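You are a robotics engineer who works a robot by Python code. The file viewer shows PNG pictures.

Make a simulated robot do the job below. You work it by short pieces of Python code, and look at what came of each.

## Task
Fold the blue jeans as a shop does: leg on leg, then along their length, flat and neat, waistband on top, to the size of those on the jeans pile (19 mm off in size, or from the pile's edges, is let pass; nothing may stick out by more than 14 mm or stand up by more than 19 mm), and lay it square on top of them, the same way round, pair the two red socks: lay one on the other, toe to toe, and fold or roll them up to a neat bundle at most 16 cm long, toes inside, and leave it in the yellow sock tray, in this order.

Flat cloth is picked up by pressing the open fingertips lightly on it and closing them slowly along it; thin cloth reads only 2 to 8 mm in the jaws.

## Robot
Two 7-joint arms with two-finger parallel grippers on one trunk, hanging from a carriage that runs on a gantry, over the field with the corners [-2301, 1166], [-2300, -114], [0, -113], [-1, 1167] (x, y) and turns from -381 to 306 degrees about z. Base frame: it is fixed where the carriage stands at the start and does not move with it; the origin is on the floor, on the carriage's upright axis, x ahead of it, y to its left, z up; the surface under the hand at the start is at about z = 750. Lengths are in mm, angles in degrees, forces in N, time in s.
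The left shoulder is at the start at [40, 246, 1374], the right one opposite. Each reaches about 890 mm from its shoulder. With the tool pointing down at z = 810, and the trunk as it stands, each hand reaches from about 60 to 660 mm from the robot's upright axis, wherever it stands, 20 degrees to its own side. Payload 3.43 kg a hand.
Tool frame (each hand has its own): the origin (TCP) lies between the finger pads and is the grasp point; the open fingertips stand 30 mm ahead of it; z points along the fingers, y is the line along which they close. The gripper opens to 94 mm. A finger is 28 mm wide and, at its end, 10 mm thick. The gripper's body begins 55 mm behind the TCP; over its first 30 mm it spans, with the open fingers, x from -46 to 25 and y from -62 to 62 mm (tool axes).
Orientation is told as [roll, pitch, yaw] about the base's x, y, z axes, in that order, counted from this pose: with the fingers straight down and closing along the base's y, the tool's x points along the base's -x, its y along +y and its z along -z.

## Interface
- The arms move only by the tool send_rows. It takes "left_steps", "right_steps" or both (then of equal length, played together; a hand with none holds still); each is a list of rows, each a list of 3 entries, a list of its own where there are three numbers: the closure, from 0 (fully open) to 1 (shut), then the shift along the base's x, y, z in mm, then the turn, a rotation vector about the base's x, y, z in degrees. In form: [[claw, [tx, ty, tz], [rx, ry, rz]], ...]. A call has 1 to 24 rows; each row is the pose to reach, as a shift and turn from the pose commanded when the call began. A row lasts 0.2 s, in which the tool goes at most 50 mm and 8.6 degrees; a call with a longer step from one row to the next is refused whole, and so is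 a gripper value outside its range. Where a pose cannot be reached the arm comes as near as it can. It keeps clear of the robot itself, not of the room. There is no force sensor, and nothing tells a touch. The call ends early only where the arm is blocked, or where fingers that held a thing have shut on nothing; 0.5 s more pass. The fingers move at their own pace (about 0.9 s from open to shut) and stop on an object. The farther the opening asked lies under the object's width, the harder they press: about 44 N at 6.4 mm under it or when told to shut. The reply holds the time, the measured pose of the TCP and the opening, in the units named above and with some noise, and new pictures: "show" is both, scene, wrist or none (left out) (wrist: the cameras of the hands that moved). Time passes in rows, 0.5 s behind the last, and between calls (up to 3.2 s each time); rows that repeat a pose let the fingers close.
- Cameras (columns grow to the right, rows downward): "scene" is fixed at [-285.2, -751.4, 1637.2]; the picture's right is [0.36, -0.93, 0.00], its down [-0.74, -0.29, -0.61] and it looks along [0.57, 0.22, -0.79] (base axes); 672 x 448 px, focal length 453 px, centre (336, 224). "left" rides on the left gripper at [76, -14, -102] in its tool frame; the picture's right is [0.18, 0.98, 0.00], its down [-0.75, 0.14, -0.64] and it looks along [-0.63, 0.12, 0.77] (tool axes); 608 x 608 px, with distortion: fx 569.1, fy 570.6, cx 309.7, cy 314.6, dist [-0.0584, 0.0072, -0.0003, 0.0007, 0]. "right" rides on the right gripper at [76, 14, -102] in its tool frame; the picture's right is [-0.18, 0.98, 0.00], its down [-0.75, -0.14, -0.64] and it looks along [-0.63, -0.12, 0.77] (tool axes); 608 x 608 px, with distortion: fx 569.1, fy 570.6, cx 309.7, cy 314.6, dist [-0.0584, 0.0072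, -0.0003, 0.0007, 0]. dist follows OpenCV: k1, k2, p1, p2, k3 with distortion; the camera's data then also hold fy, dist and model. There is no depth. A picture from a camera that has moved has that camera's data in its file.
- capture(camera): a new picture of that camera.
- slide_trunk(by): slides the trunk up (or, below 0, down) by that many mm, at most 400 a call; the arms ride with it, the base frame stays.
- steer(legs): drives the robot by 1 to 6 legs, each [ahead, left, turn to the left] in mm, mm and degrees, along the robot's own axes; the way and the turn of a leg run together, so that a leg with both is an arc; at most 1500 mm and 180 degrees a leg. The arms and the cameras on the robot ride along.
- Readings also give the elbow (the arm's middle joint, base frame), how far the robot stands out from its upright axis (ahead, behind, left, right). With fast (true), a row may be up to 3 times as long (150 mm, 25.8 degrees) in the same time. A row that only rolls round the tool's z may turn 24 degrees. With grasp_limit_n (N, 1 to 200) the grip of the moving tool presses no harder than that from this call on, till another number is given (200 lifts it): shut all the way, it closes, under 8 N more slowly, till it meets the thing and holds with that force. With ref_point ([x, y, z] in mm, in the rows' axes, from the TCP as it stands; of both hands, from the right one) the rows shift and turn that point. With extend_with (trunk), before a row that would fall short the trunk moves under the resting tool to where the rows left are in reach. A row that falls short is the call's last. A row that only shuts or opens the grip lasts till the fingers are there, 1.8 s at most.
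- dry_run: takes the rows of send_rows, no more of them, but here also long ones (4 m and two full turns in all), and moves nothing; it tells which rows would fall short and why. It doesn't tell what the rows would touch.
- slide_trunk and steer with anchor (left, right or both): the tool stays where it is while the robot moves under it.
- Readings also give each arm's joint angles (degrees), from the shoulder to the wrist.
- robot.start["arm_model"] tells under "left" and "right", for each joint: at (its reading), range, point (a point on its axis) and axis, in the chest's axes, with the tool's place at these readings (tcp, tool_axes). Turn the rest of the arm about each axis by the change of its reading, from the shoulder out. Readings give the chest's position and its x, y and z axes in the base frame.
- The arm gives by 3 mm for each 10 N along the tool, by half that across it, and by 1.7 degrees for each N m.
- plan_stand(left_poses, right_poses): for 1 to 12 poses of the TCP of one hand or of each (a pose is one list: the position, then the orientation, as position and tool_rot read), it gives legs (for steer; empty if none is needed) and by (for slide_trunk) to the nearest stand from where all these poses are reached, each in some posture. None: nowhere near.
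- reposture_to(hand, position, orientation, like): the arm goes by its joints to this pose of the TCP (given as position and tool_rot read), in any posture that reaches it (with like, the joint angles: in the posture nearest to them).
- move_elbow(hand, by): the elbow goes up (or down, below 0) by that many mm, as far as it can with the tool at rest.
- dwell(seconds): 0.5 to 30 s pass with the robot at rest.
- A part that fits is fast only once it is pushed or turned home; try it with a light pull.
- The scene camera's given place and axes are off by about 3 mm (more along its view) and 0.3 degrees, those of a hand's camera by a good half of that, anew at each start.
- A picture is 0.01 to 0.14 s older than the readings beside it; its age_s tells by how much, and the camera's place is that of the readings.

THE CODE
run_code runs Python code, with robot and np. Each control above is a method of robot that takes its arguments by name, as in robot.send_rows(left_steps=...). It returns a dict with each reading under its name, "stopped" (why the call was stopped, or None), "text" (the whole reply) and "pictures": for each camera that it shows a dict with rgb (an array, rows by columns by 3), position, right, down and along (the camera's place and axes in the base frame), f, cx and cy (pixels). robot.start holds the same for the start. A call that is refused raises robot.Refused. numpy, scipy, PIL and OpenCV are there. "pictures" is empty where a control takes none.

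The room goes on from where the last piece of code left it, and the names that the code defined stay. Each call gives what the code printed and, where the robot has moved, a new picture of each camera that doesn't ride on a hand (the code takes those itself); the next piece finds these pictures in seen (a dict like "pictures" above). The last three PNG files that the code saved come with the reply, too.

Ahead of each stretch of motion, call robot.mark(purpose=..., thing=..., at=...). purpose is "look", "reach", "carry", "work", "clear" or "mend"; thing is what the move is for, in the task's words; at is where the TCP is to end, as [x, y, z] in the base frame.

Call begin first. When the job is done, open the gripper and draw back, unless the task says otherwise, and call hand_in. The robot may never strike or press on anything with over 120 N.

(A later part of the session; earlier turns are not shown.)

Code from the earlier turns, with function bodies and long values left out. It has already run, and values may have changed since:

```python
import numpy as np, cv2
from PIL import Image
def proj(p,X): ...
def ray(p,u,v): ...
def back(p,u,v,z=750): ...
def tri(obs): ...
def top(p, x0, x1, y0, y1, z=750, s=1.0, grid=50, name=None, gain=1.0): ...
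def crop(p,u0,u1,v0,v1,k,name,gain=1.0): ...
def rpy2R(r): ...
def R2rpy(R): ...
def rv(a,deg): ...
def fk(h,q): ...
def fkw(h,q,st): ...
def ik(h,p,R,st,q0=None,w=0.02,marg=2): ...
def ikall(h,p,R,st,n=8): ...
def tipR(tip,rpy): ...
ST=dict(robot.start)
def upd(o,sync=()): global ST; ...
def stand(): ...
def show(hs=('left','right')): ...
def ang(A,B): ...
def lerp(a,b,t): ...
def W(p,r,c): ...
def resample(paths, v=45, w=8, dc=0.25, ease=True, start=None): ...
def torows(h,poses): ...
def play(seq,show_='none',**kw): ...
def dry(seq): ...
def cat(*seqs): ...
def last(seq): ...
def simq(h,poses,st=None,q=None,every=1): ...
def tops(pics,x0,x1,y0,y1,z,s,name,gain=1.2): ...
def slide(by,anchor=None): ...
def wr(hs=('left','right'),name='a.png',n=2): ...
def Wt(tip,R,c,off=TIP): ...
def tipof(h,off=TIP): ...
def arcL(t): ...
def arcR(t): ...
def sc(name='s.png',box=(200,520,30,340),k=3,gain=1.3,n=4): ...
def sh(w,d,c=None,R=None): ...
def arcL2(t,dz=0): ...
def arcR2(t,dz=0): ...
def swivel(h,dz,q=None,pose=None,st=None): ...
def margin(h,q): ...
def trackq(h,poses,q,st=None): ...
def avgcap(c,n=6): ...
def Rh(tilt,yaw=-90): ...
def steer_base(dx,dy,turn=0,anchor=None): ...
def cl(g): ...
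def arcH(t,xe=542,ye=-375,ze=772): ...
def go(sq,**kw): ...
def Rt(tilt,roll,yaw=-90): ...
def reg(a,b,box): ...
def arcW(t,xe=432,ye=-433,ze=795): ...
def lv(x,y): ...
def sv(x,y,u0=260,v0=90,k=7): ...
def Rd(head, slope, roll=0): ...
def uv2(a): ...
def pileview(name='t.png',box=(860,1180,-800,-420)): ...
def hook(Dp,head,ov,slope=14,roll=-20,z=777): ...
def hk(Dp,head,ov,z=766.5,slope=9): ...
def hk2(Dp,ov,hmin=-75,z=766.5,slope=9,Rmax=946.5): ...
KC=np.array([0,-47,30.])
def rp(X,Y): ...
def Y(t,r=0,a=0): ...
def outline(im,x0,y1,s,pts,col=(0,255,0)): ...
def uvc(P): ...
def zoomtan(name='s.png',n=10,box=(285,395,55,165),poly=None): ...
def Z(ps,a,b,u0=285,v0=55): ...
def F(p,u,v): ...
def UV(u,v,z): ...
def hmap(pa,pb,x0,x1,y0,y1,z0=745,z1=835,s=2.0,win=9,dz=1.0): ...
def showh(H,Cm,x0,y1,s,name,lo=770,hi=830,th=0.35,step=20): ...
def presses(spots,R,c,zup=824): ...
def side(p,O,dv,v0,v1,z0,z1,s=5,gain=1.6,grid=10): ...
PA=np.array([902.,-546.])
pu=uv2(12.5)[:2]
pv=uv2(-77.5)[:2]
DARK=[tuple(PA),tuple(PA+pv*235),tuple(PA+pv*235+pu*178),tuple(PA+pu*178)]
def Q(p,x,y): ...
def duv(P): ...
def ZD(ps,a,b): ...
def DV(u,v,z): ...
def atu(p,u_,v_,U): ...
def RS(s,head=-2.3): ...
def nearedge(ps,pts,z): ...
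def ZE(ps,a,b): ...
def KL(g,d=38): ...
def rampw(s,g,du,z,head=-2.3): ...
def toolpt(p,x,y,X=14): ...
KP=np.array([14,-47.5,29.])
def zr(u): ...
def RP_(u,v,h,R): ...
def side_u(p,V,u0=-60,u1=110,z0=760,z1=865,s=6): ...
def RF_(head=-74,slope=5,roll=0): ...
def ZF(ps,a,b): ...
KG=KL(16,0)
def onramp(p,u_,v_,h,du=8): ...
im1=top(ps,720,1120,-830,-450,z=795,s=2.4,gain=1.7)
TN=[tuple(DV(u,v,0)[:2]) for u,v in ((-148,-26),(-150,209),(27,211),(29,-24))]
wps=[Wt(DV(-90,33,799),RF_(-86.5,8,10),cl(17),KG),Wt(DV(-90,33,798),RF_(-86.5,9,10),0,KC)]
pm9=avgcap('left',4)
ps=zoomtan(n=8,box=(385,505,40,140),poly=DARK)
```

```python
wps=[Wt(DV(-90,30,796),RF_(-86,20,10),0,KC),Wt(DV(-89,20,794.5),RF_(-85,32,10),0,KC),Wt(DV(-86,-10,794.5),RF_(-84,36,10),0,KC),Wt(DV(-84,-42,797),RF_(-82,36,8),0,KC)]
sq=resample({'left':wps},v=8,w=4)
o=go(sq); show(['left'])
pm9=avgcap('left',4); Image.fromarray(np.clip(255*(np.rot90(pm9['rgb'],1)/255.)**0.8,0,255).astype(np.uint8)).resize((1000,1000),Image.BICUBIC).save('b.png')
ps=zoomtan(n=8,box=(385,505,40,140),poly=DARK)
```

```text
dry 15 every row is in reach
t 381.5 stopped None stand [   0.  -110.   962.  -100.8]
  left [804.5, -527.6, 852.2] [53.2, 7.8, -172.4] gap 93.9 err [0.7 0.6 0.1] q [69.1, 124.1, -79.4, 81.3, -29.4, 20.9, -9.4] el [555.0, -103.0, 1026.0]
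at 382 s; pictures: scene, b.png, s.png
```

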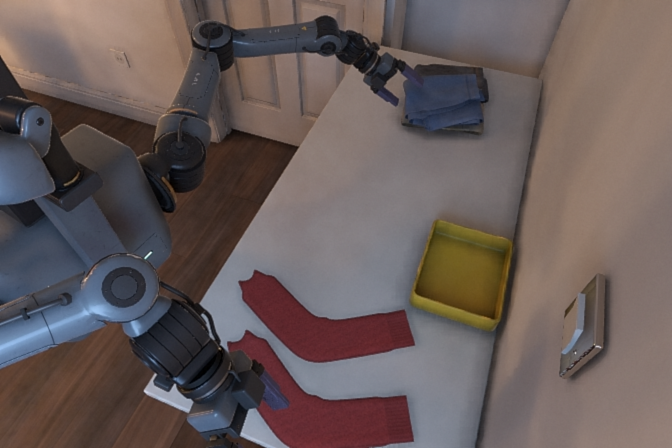

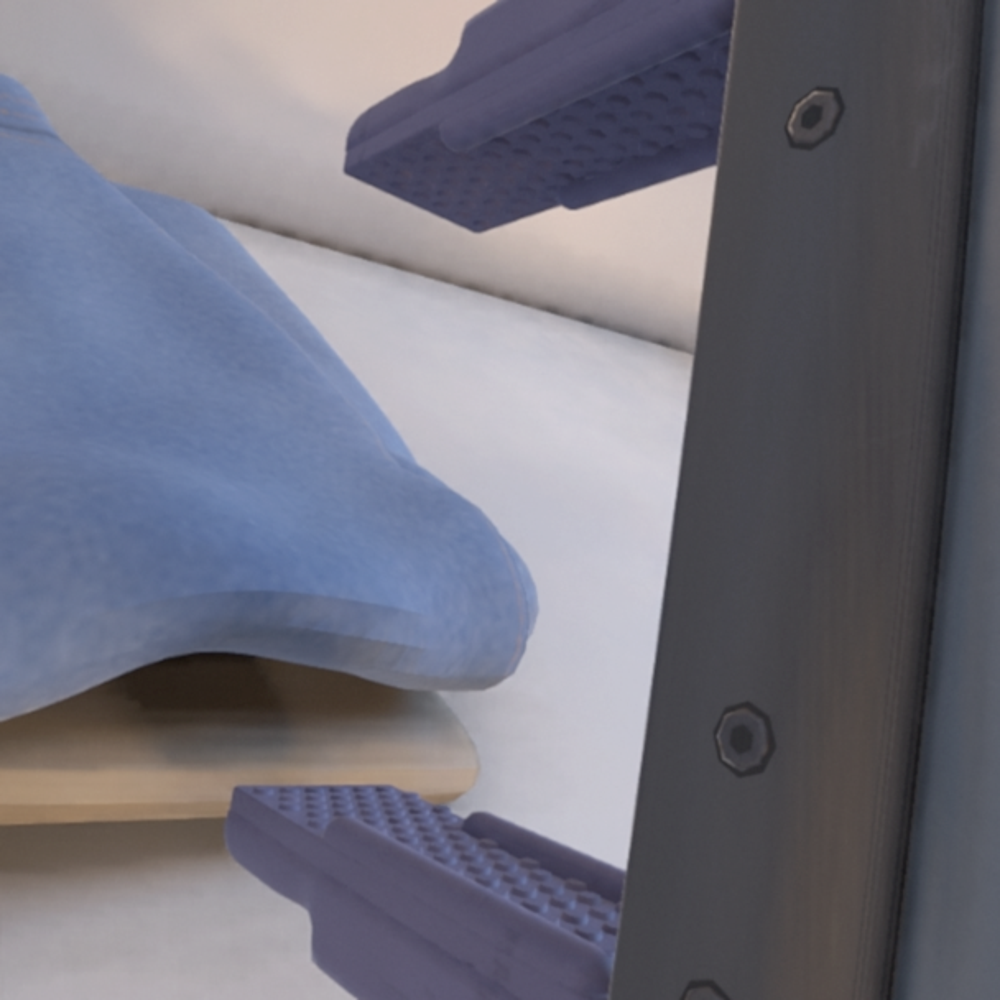

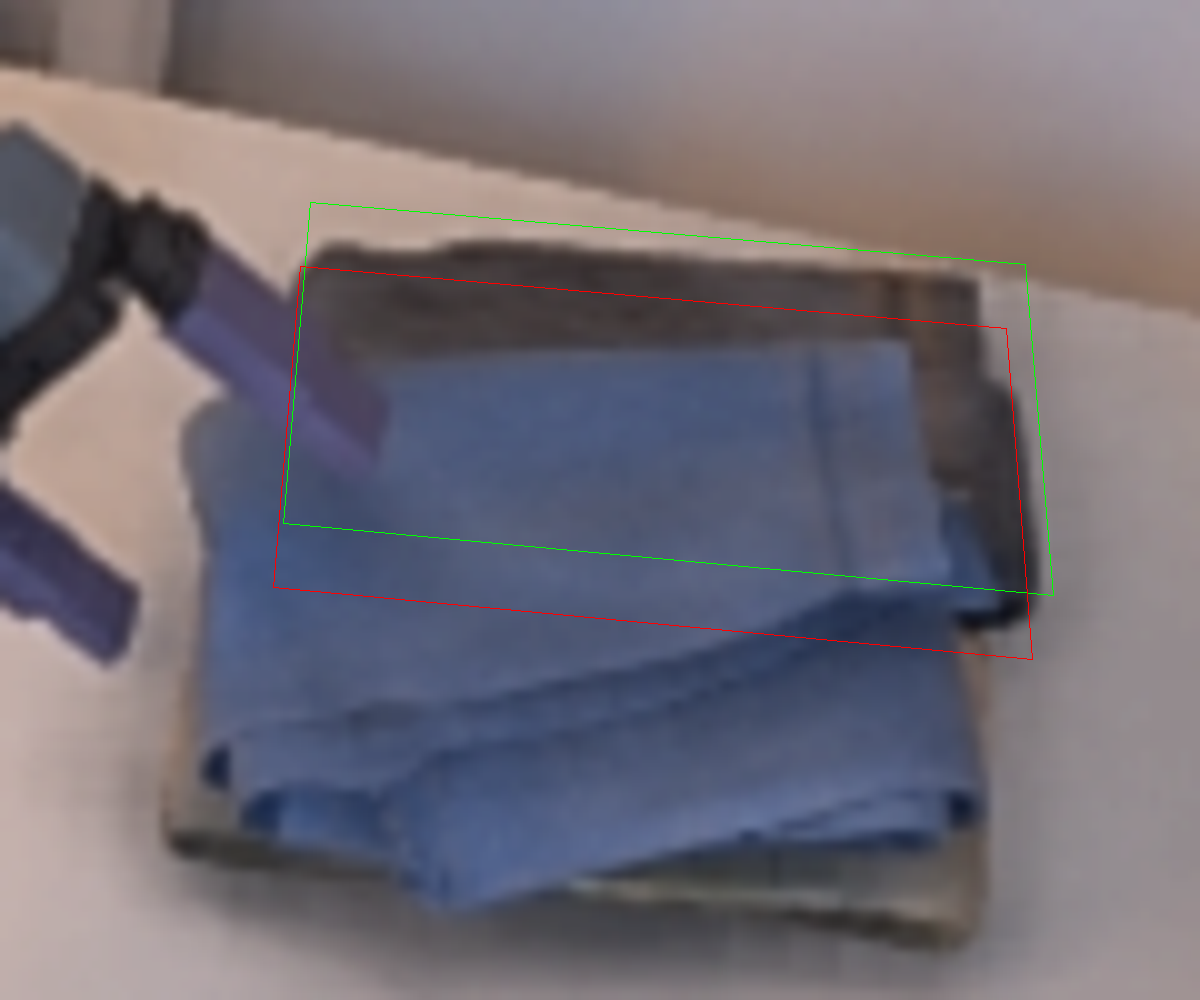

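```python
robot.mark(purpose='look',thing='blue jeans',at=[822,-612,1000])
RL=Rd(-42,52,0)
wps=[W((800,-525,900),Rd(-76,40,-75),0),W((812,-575,985),Rd(-50,50,-15),0),W((815,-595,1000),RL,0)]
sq=resample({'left':wps},v=30,w=7.5)
simq('left',sq['left'],every=3)
o=go(sq); pa=avgcap('left',5)
o=go(resample({'left':[W((790,-635,1000),RL,0)]},v=25)); pb=avgcap('left',5); show(['left'])
Image.fromarray(np.hstack([pa['rgb'][::-1,::-1],pb['rgb'][::-1,::-1]])).save('a.png')
```

```text
left 0 [ 803. -527.  866.] 0.0 0.0 [ 67. 125. -76.  82. -31.  21. -10.] [ 554. -104. 1035.]
left 3 [ 803. -538.  922.] 0.0 0.0 [ 47. 125. -59.  77. -39.  24. -19.] [ 544. -137. 1090.]
left 6 [ 808. -560.  960.] 0.0 0.0 [ 26. 127. -46.  72. -41.  25. -29.] [ 524. -188. 1140.]
left 9 [ 814. -588.  995.] 0.0 0.0 [  4. 132. -39.  65. -40.  30. -39.] [ 492. -253. 1177.]
left 10 [ 815. -595. 1000.] 0.0 0.0 [  0. 133. -38.  62. -40.  31. -40.] [ 485. -269. 1180.]
dry 11 every row is in reach
dry 3 every row is in reach
t 385.1 stopped None stand [  -0.  -109.9  959.2 -100.8]
  left [790.0, -634.3, 1000.0] [-0.3, 37.8, 138.1] gap 93.9 err [0.  0.7 0. ] q [-6.9, 133.2, -29.7, 59.8, -43.1, 30.7, -38.3] el [477.0, -296.0, 1175.0]
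at 385 s; pictures: scene, a.png
```

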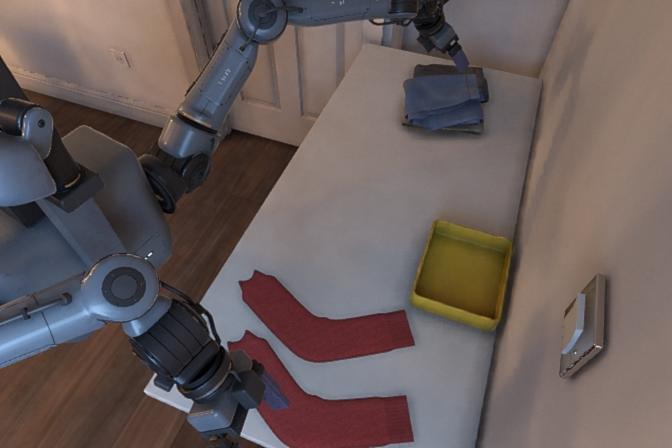

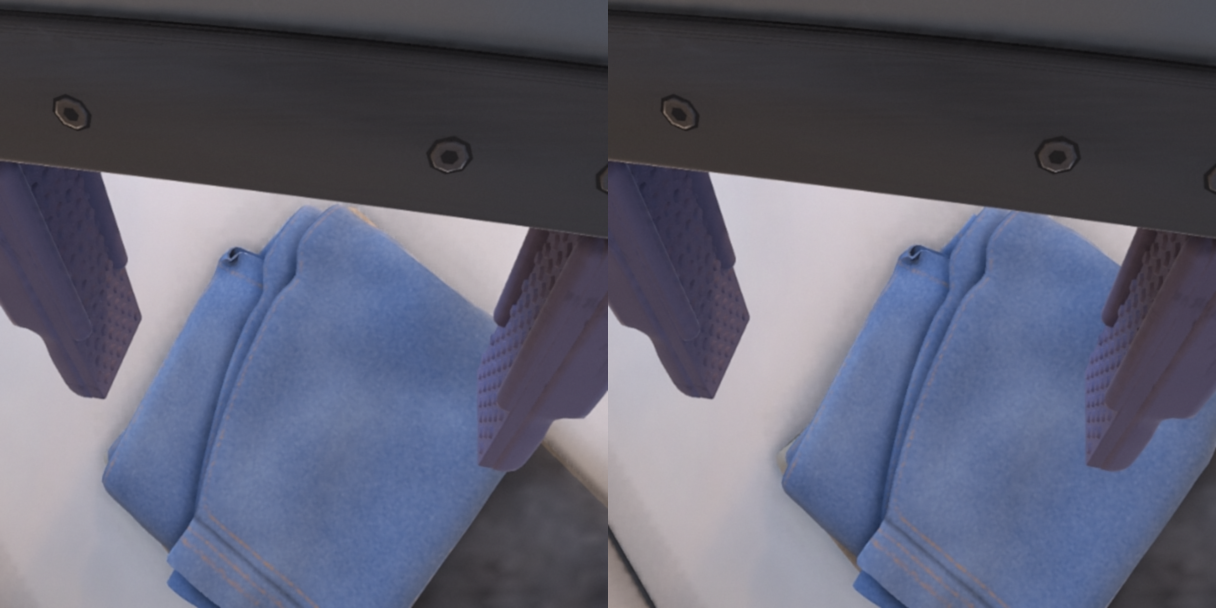

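```python
def rect(p,zf,h,u0,u1,v0,v1,s):
    us=u0+np.arange(int((u1-u0)*s))/s; vs=v0+np.arange(int((v1-v0)*s))/s
    U,V=np.meshgrid(us,vs)   # image right=+u, down=+v
    P=np.stack([PA[0]+pu[0]*U+pv[0]*V,PA[1]+pu[1]*U+pv[1]*V,zf(U)+h],-1)
    uv=proj(p,P).astype(np.float32)
    return cv2.remap(p['rgb'],uv[...,0],uv[...,1],cv2.INTER_CUBIC)
def gridim(im,u0,u1,v0,v1,s,poly=None,gain=1.0):
    im=np.clip(im*gain,0,255).astype(np.uint8);o=im.copy()
    for u in range(int(np.ceil(u0/20)*20),int(u1),20): cv2.line(o,(int((u-u0)*s),0),(int((u-u0)*s),im.shape[0]),(255,255,0),1)
    for v in range(int(np.ceil(v0/20)*20),int(v1),20): cv2.line(o,(0,int((v-v0)*s)),(im.shape[1],int((v-v0)*s)),(255,255,0),1)
    im=cv2.addWeighted(im,.88,o,.12,0)
    for u in range(int(np.ceil(u0/20)*20),int(u1),20): cv2.putText(im,str(u),(int((u-u0)*s)+2,12),0,.4,(0,255,0),1)
    for v in range(int(np.ceil(v0/20)*20),int(v1),20): cv2.putText(im,str(v),(2,int((v-v0)*s)-2),0,.4,(0,255,0),1)
    if poly is not None: cv2.polylines(im,[np.array([[(u-u0)*s,(v-v0)*s] for u,v in poly]).round().astype(np.int32)],True,(255,0,0),1)
    return im
def hmap2(pa,pb,zf,box,s=2,hs=np.arange(-5,65,1.),win=8,th=0.3,poly=None):
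    C=[]
    for h in hs:
        g2=[]
        for p in (pa,pb):
            g=rect(p,zf,h,*box,s).astype(np.float32).mean(2);m=g>1
            g=cv2.GaussianBlur(g,(0,0),0.8)-cv2.GaussianBlur(g,(0,0),4);g2.append(np.clip(g,-4,4)*m)
        a,b=g2;G=lambda x:cv2.GaussianBlur(x,(0,0),win)
        C.append(G(a*b)/np.sqrt(G(a*a)*G(b*b)+1e-3))
    C=np.array(C);H=hs[C.argmax(0)];Cm=C.max(0)
    im=cv2.applyColorMap((np.clip(H/55,0,1)*255).astype(np.uint8),cv2.COLORMAP_JET)[...,::-1].copy();im[Cm<th]=40
    k=2;im=cv2.resize(im,None,fx=k,fy=k,interpolation=cv2.INTER_NEAREST)
    im=gridim(im.astype(float),*box,s*k,poly)
    for r in range(20,H.shape[0],30):
        for c in range(20,H.shape[1],30):
            if Cm[r,c]>th: cv2.putText(im,str(int(H[r,c])),(c*k-9,r*k+4),0,.45,(0,0,0),2);cv2.putText(im,str(int(H[r,c])),(c*k-9,r*k+4),0,.45,(255,255,255),1)
    return im
zf=lambda U: zr(U+8)
box=(-190,70,-50,230); TP=((-148,-26),(-150,209),(27,211),(29,-24))
Image.fromarray(np.hstack([gridim(rect(pb,zf,h,*box,3.2).astype(float),*box,3.2,TP,1.15) for h in (5,28)])).save('t.png')
Image.fromarray(hmap2(pa,pb,zf,box,poly=TP)).save('h.png')
```

```text
at 385 s; pictures: t.png, h.png
```

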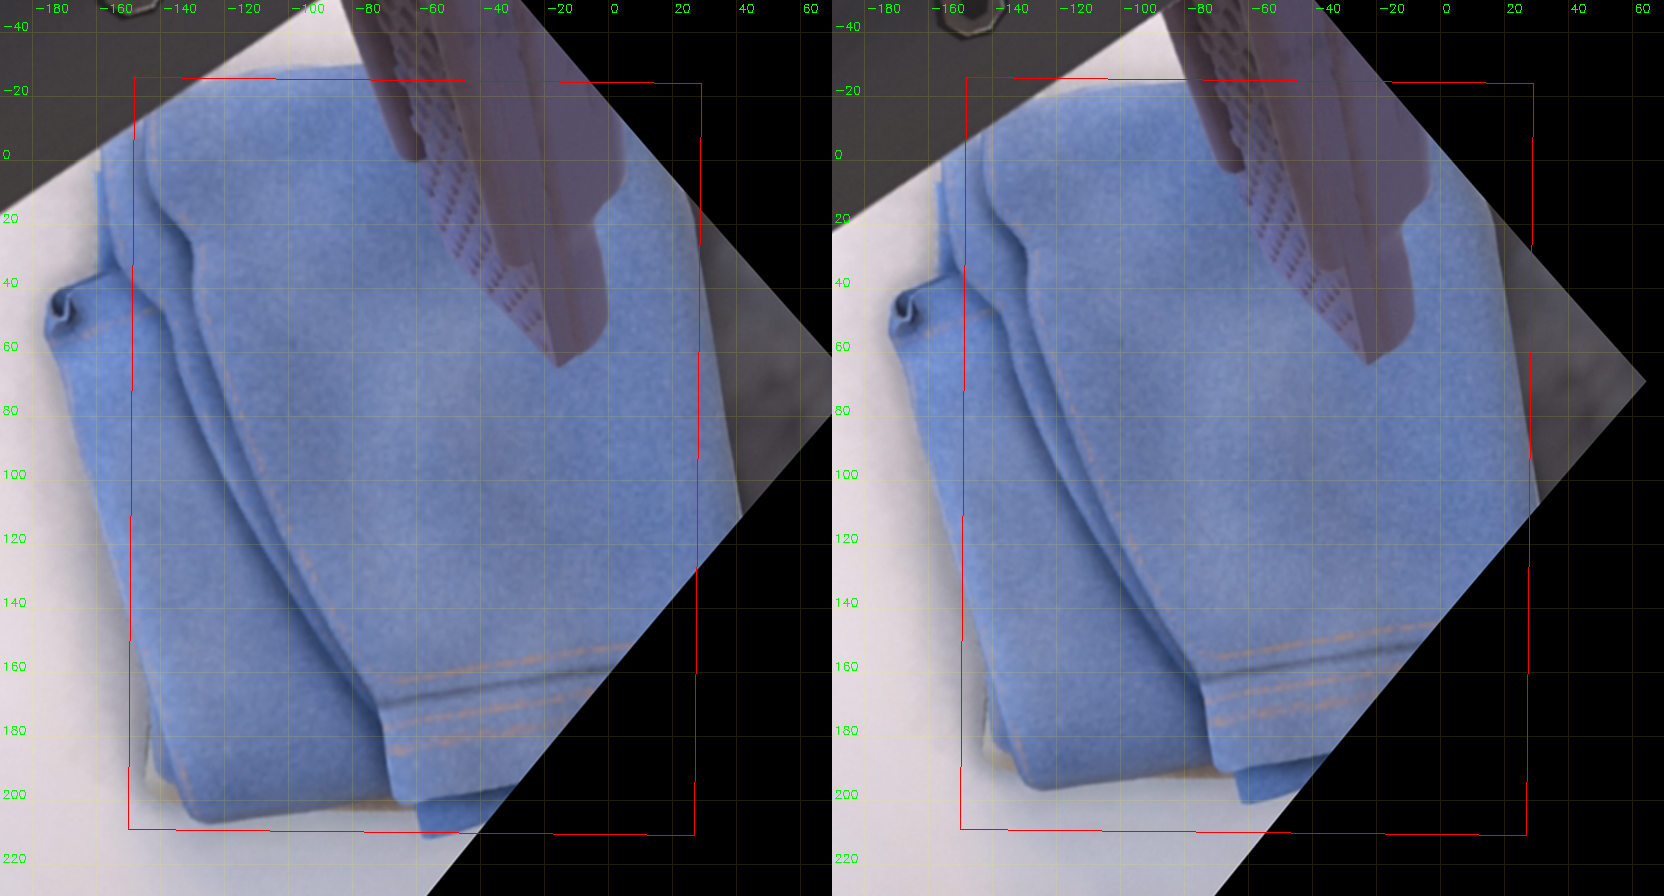

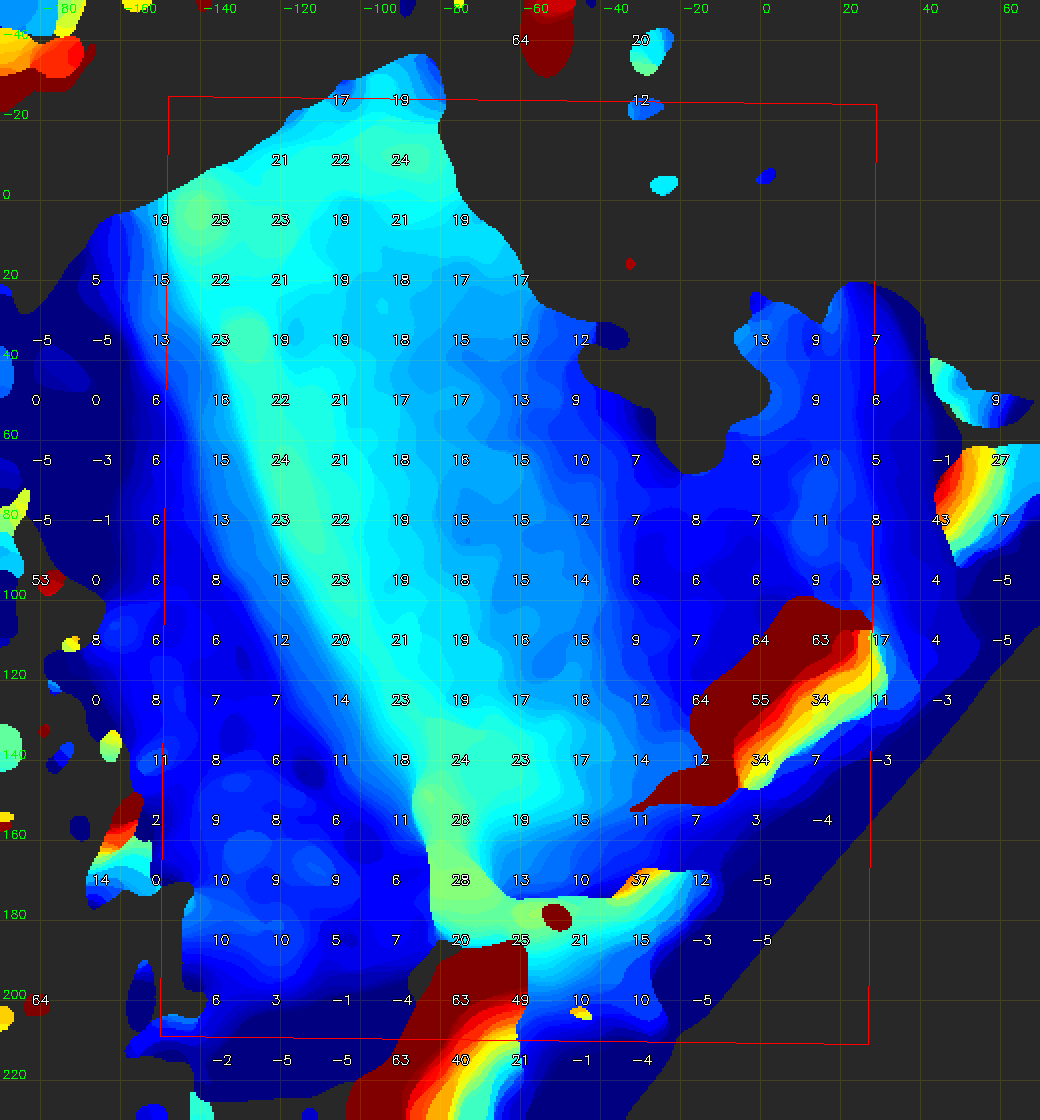

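```python
def zt(u): return zr(u+8)
robot.mark(purpose='mend',thing='blue jeans',at=[760,-745,840])
RK=RS(12,4)
wps=[W((765,-690,930),Rd(-22,36,-40),0),Wt(DV(-185,168,815),Rd(-3,18,-84),0,KC),Wt(DV(-168,176,zt(-140)+16),RK,0,KC)]
sq=resample({'left':wps},v=[35,30,14],w=7.5)
simq('left',sq['left'],every=3)
o=go(sq); show(['left'])
pn=avgcap('left',6); Image.fromarray(np.clip(255*(np.rot90(pn['rgb'],1)/255.)**0.7,0,255).astype(np.uint8)).resize((1216,1216),Image.BICUBIC).save('a.png')
print(duv(pn['position']))
Image.fromarray(np.vstack([side(pn,PA+pu*U,pv,110,225,760,825,s=7) for U in (-141,-133)])).save('t.png')
```

```text
left 0 [ 788. -638.  996.] 0.0 0.0 [ -6. 132. -29.  62. -43.  27. -35.] [ 481. -292. 1173.]
left 3 [ 779. -659.  969.] 0.0 0.0 [ -5. 129. -23.  69. -47.   9. -13.] [ 492. -292. 1159.]
left 6 [ 770. -680.  943.] 0.0 0.0 [-12. 126. -15.  70. -52.  -4.  11.] [ 493. -317. 1143.]
left 9 [ 761. -702.  918.] 0.0 0.0 [-25. 125.  -5.  68. -56. -15.  36.] [ 487. -355. 1123.]
left 12 [ 753. -726.  895.] 0.0 0.0 [-42. 127.   6.  61. -61. -22.  61.] [ 466. -405. 1094.]
left 15 [ 745. -750.  872.] 0.0 0.0 [-64. 134.  17.  43. -67. -21.  84.] [ 424. -466. 1040.]
left 16 [ 747. -754.  862.] 7.6 2.6 [-64. 140.   1.  46. -63. -10. 101.] [ 401. -479. 1045.]
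left 17 [ 753. -754.  851.] 17.0 5.9 [-64. 138.   3.  48. -64. -15. 106.] [ 409. -475. 1043.]
left 18 [ 756. -754.  845.] 21.9 7.6 [-64. 138.   4.  49. -65. -17. 109.] [ 412. -473. 1041.]
dry 19 left hand would fall short: row 17, 18, 19 (row 17: joint 1 at its end (1 is at the shoulder); short by 5.0 mm and 3.0 degrees; another posture of the arm reaches the last pose; with extend_with the robot looks for a place from which the rows are in reach)
Traceback (most recent call last):
  File "code154", line 7, in <module>
    o=go(sq); show(['left'])
  File "code33", line 4, in go
    if 'every row' not in o['text']: raise SystemExit('not in reach')
                                     ^^^^^^^^^^^^^^^^^^^^^^^^^^^^^^^^
SystemExit: not in reach
at 385 s; pictures: scene
```

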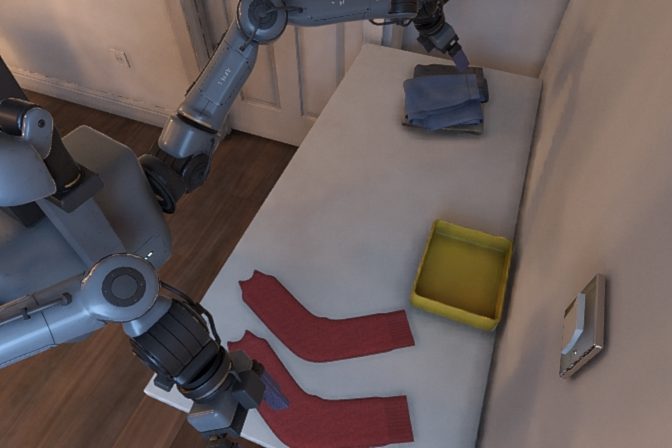

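```python
for name,mid in (('a',[W((770,-620,945),Rd(-55,32,-60),0),W((745,-680,890),Rd(-35,15,-90),0)]),('b',[W((770,-640,950),Rd(-45,25,-50),0),W((745,-700,890),Rd(-25,8,-90),0)])):
  for hd in (4,-8):
    RK=RS(11,hd)
    wps=mid+[Wt(DV(-185,170,808),RS(10,hd-4),0,KC),Wt(DV(-168,176,zt(-140)+16),RK,0,KC),Wt(DV(-112,176,zt(-112)+16),RK,0,KC)]
    sq=resample({'left':wps},v=[35,30,25,14,20],w=7.5)
    w_,mm,ez,qs=trackq('left',sq['left'],ST['left_joint angles']); print(name,hd,round(w_,1),round(mm),qs[-1].round()); dry(sq)
```

```text
a 4 0.0 15 [ 76.  63. -73.  34. -13. -75.  15.]
dry 24 every row is in reach
a -8 0.0 15 [ 63.  75. -63.  55. -10. -70.  15.]
dry 23 every row is in reach
b 4 0.0 15 [ 73.  63. -69.  35.  -5. -76.   7.]
dry 24 every row is in reach
b -8 0.0 15 [ 58.  74. -56.  55.  -5. -70.   8.]
dry 22 every row is in reach
at 385 s; pictures: scene
```

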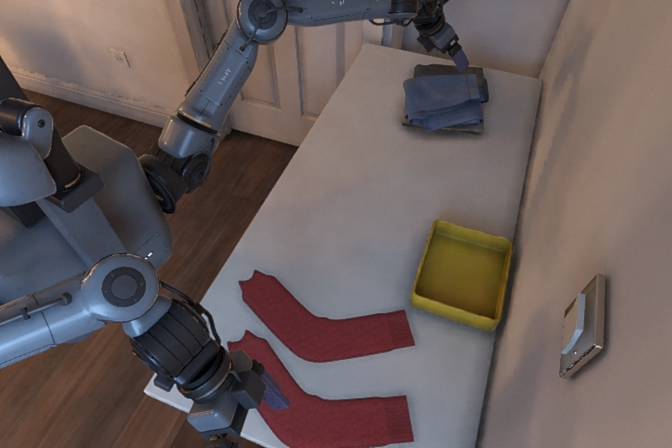

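```python
RK=RS(11,2)
wps=[W((770,-640,950),Rd(-45,25,-50),0),W((745,-700,890),Rd(-25,8,-90),0),Wt(DV(-185,168,805),RS(10,-2),0,KC),Wt(DV(-172,172,zt(-140)+16),RK,0,KC)]
o=go(resample({'left':wps},v=[35,30,25,14],w=7.5)); show(['left'])
pn=avgcap('left',6); Image.fromarray(np.clip(255*(np.rot90(pn['rgb'],1)/255.)**0.7,0,255).astype(np.uint8)).resize((1216,1216),Image.BICUBIC).save('a.png')
print(duv(pn['position']),zt(-140))
Image.fromarray(np.vstack([side(pn,PA+pu*U,pv,110,225,755,820,s=7) for U in (-141,-133)])).save('t.png')
```

```text
dry 20 every row is in reach
t 389.6 stopped None stand [-2.000e-01 -1.101e+02  9.593e+02 -1.008e+02]
  left [751.0, -749.8, 843.9] [79.2, -2.1, -88.0] gap 93.9 err [ 0.4  0.3 -0.3] q [63.5, 66.7, -61.1, 53.0, 0.4, -86.0, 3.7] el [501.0, -399.0, 902.0]
[-279.2   72.7  845.7] 776.4499999999999
at 390 s; pictures: scene, a.png, t.png
```

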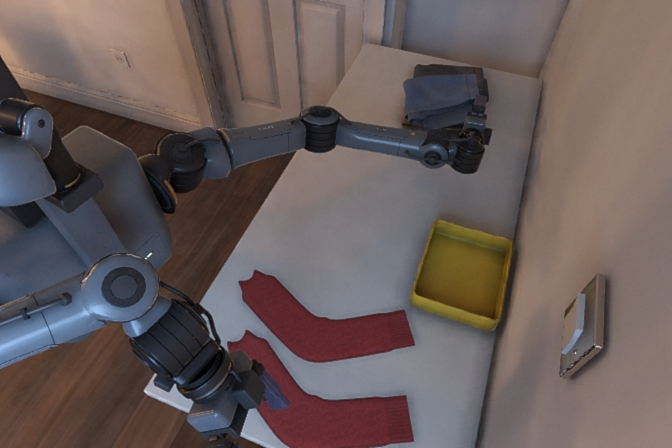

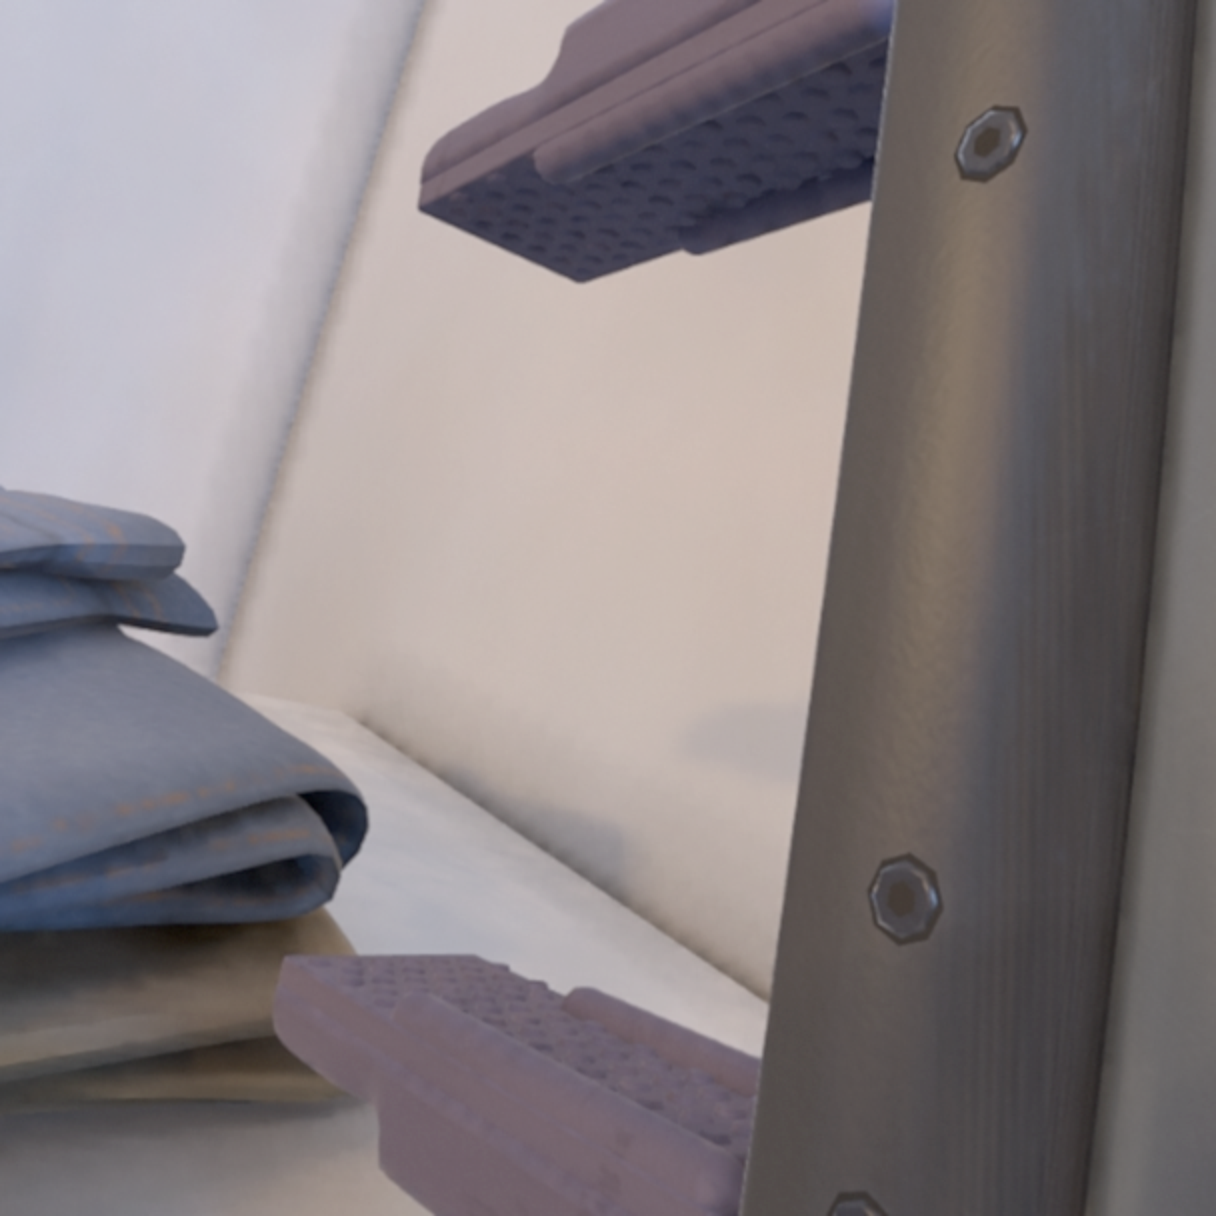

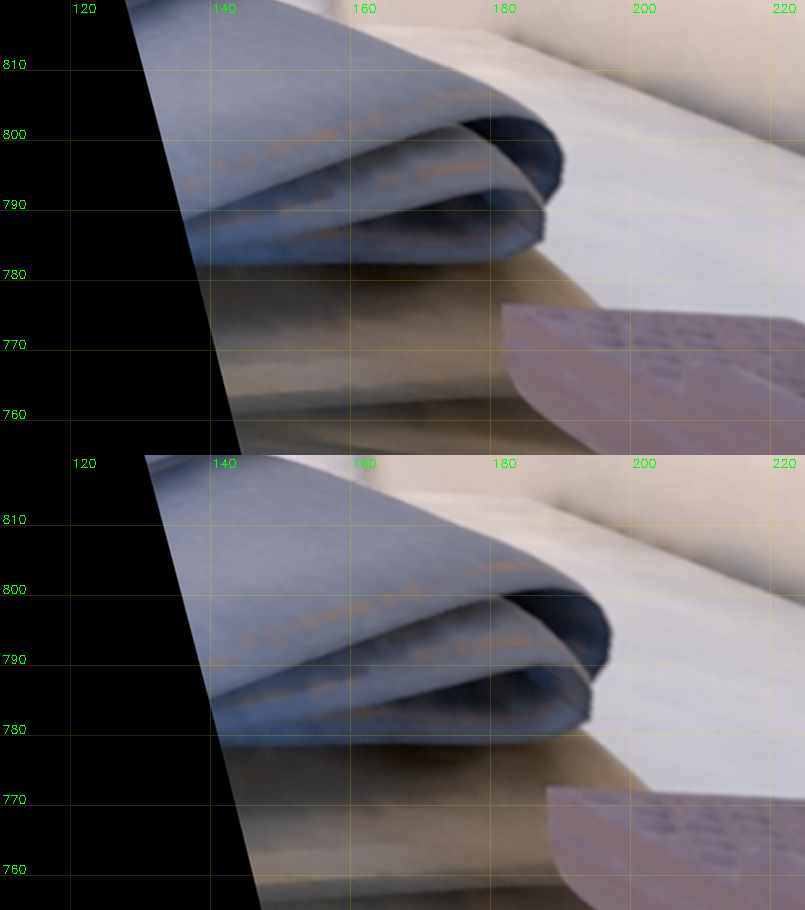

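```python
for nm,a,b,c in (('A corner',(184,552),(167,560),(857-608,560)),('B corner',(216,629),(167,584),(853-608,585))):
    X,e=tri([Q(pn,a[0]/2,a[1]/2),F(pa,*b),F(pb,*c)]);print(nm,duv(X),np.round(e,1))
im=np.rot90(pn['rgb'],1)[230:370,0:160]
Image.fromarray(np.clip(255*(im/255.)**0.7,0,255).astype(np.uint8)).resize((1120,980),Image.BICUBIC).save('a.png')
Image.fromarray(np.hstack([gridim(rect(pa,zf,h,-120,40,130,230,5).astype(float),-120,40,130,230,5,TP,1.15) for h in (20,33)])).save('t.png')
```

```text
A corner [-70.7 184.9 827.2] [0.8 1.3 0.7]
B corner [-60.1 203.1 811.9] [0.4 1.1 0.7]
at 390 s; pictures: a.png, t.png
```

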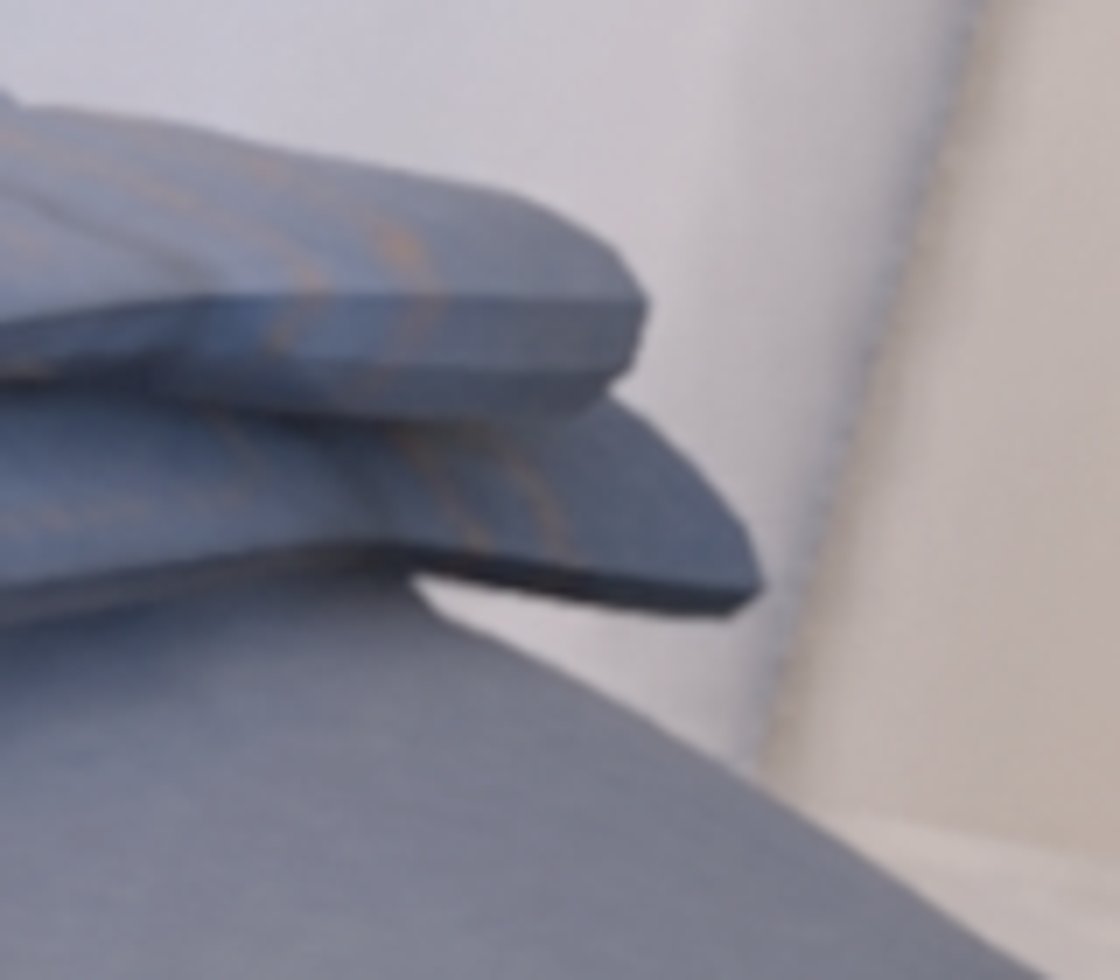

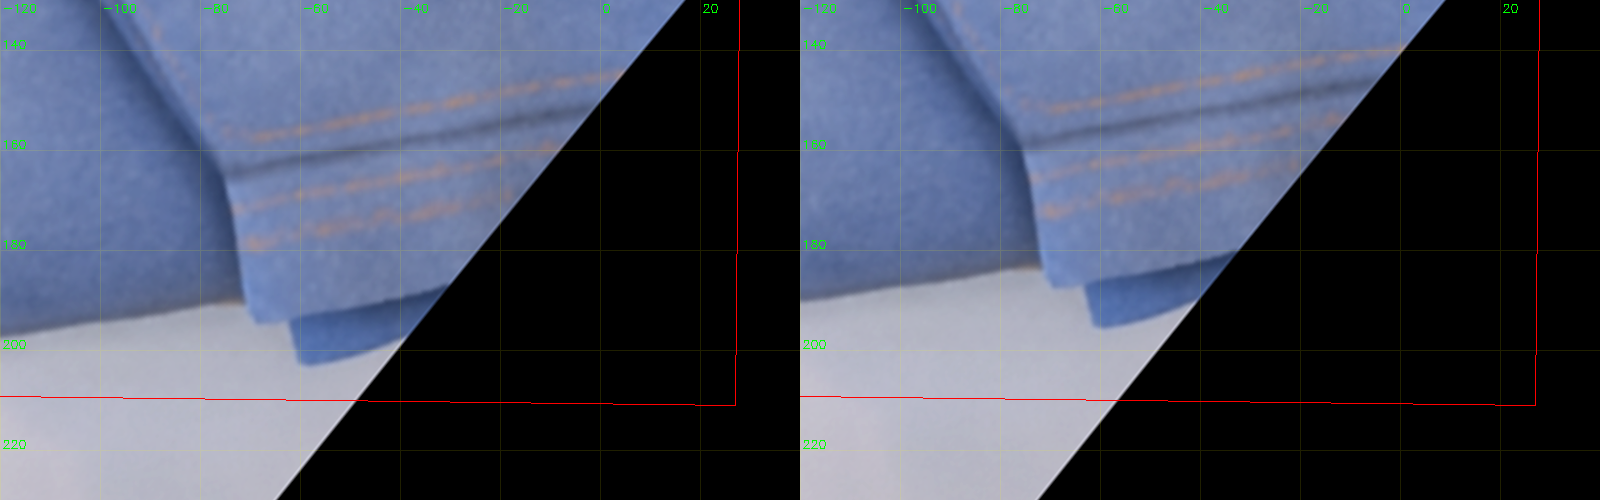

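```python
def KPg(g): return np.array([14,-g/2-.5,29.])
for hd,s in ((-12,24),(-18,24),(-24,24)):
    RB=rv(np.r_[pv,0],0)@Rd(hd,s,-90)
    wps=[Wt(DV(-150,178,822),Rd((hd+2)/2,17,-90),0,KP),Wt(DV(-85,188,815),RB,0,KP),Wt(DV(-66,189,804),RB,0,KP),Wt(DV(-41,186,807.5),RB,0,KP),Wt(DV(-41,186,811),RB,1,KPg(3)),Wt(DV(-56,187,809),RB,1,KPg(3))]
    sq=resample({'left':wps},v=20,w=7.5)
    w_,mm,ez,qs=trackq('left',sq['left'],ST['left_joint angles']); print(hd,round(w_,1),round(mm),qs[-3].round()); dry(sq)
```

```text
-12 8.5 2 [ 83.  56. -61.   4. -10. -41. -11.]
dry 14 left hand would fall short: row 8, 9, 10 (row 8: the arm is stretched; short by 5.0 mm and 0.0 degrees; another posture of the arm reaches the last pose; with extend_with the robot looks for a place from which the rows are in reach)
-18 0.0 18 [ 65.  69. -44.  31. -14. -47.  -9.]
dry 14 every row is in reach
-24 0.0 27 [ 58.  73. -41.  38. -19. -42.  -6.]
dry 14 every row is in reach
at 390 s; pictures: scene
```

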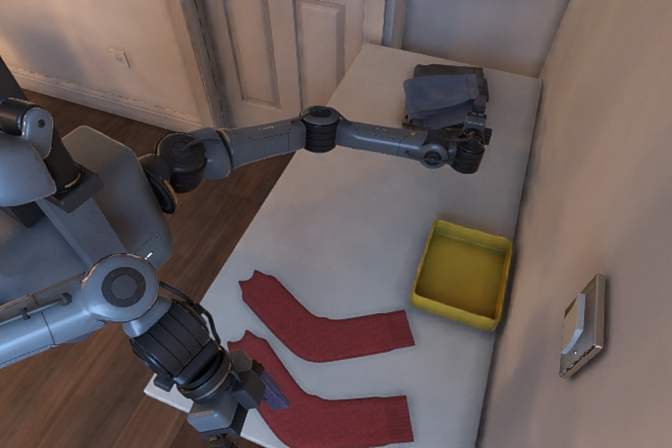

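```python
RB=Rd(-17,23,-90)
robot.mark(purpose='mend',thing='blue jeans waistband',at=[895,-745,858])
wps=[Wt(DV(-165,165,818),RS(13,0),0,KP),Wt(DV(-110,186,822),Rd(-13,20,-90),0,KP),Wt(DV(-78,191,813),RB,0,KP),Wt(DV(-63,190,807),RB,0,KP),Wt(DV(-42,187,803),RB,0,KP)]
o=go(resample({'left':wps},v=[18,22,14,8,7],w=6)); show(['left']); print(duv(tipof('left',KP)))
pn2=avgcap('left',4); Image.fromarray(np.clip(255*(np.rot90(pn2['rgb'],1)/255.)**0.7,0,255).astype(np.uint8)).resize((1216,1216),Image.BICUBIC).save('a.png')
```

```text
dry 14 every row is in reach
t 392.9 stopped None stand [ 8.000e-01 -1.106e+02  9.593e+02 -1.008e+02]
  left [891.2, -748.1, 860.3] [67.0, -0.1, -107.2] gap 93.3 err [1.6 0.6 2.2] q [75.8, 63.5, -47.5, 19.1, -8.1, -43.3, -20.4] el [490.0, -419.0, 938.0]
[-40.3 186.9 805.2]
at 396 s; pictures: scene, a.png
```

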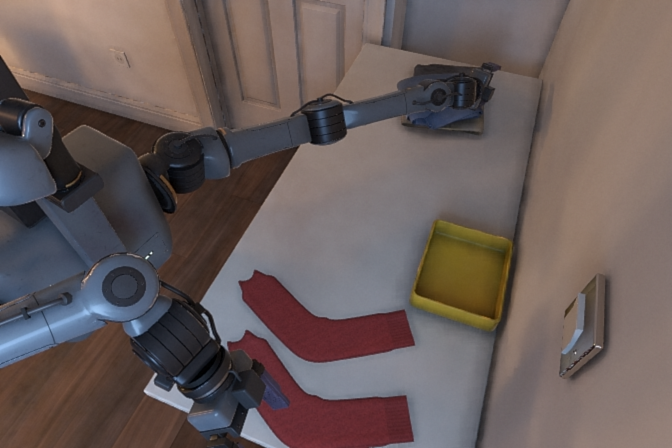

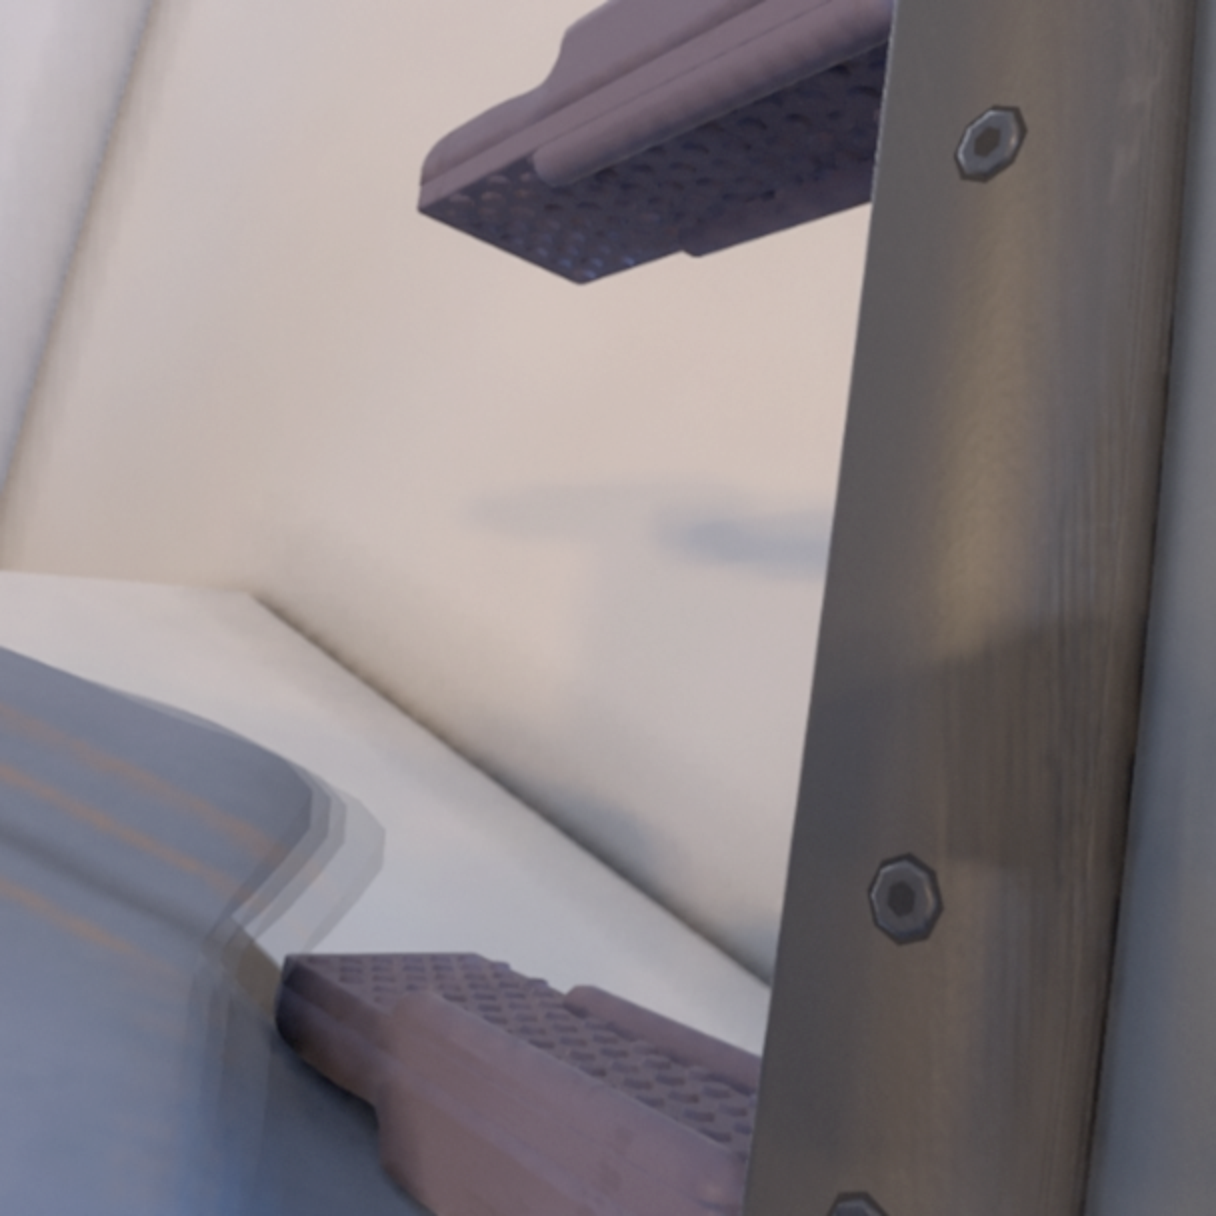

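```python
pn2=avgcap('left',3); Image.fromarray(np.clip(255*(np.rot90(pn2['rgb'],1)/255.)**0.7,0,255).astype(np.uint8)).resize((1000,1000),Image.BICUBIC).save('a.png')
ps=zoomtan(n=8,box=(385,505,40,140),poly=DARK)
```

```text
at 396 s; pictures: a.png, s.png
```

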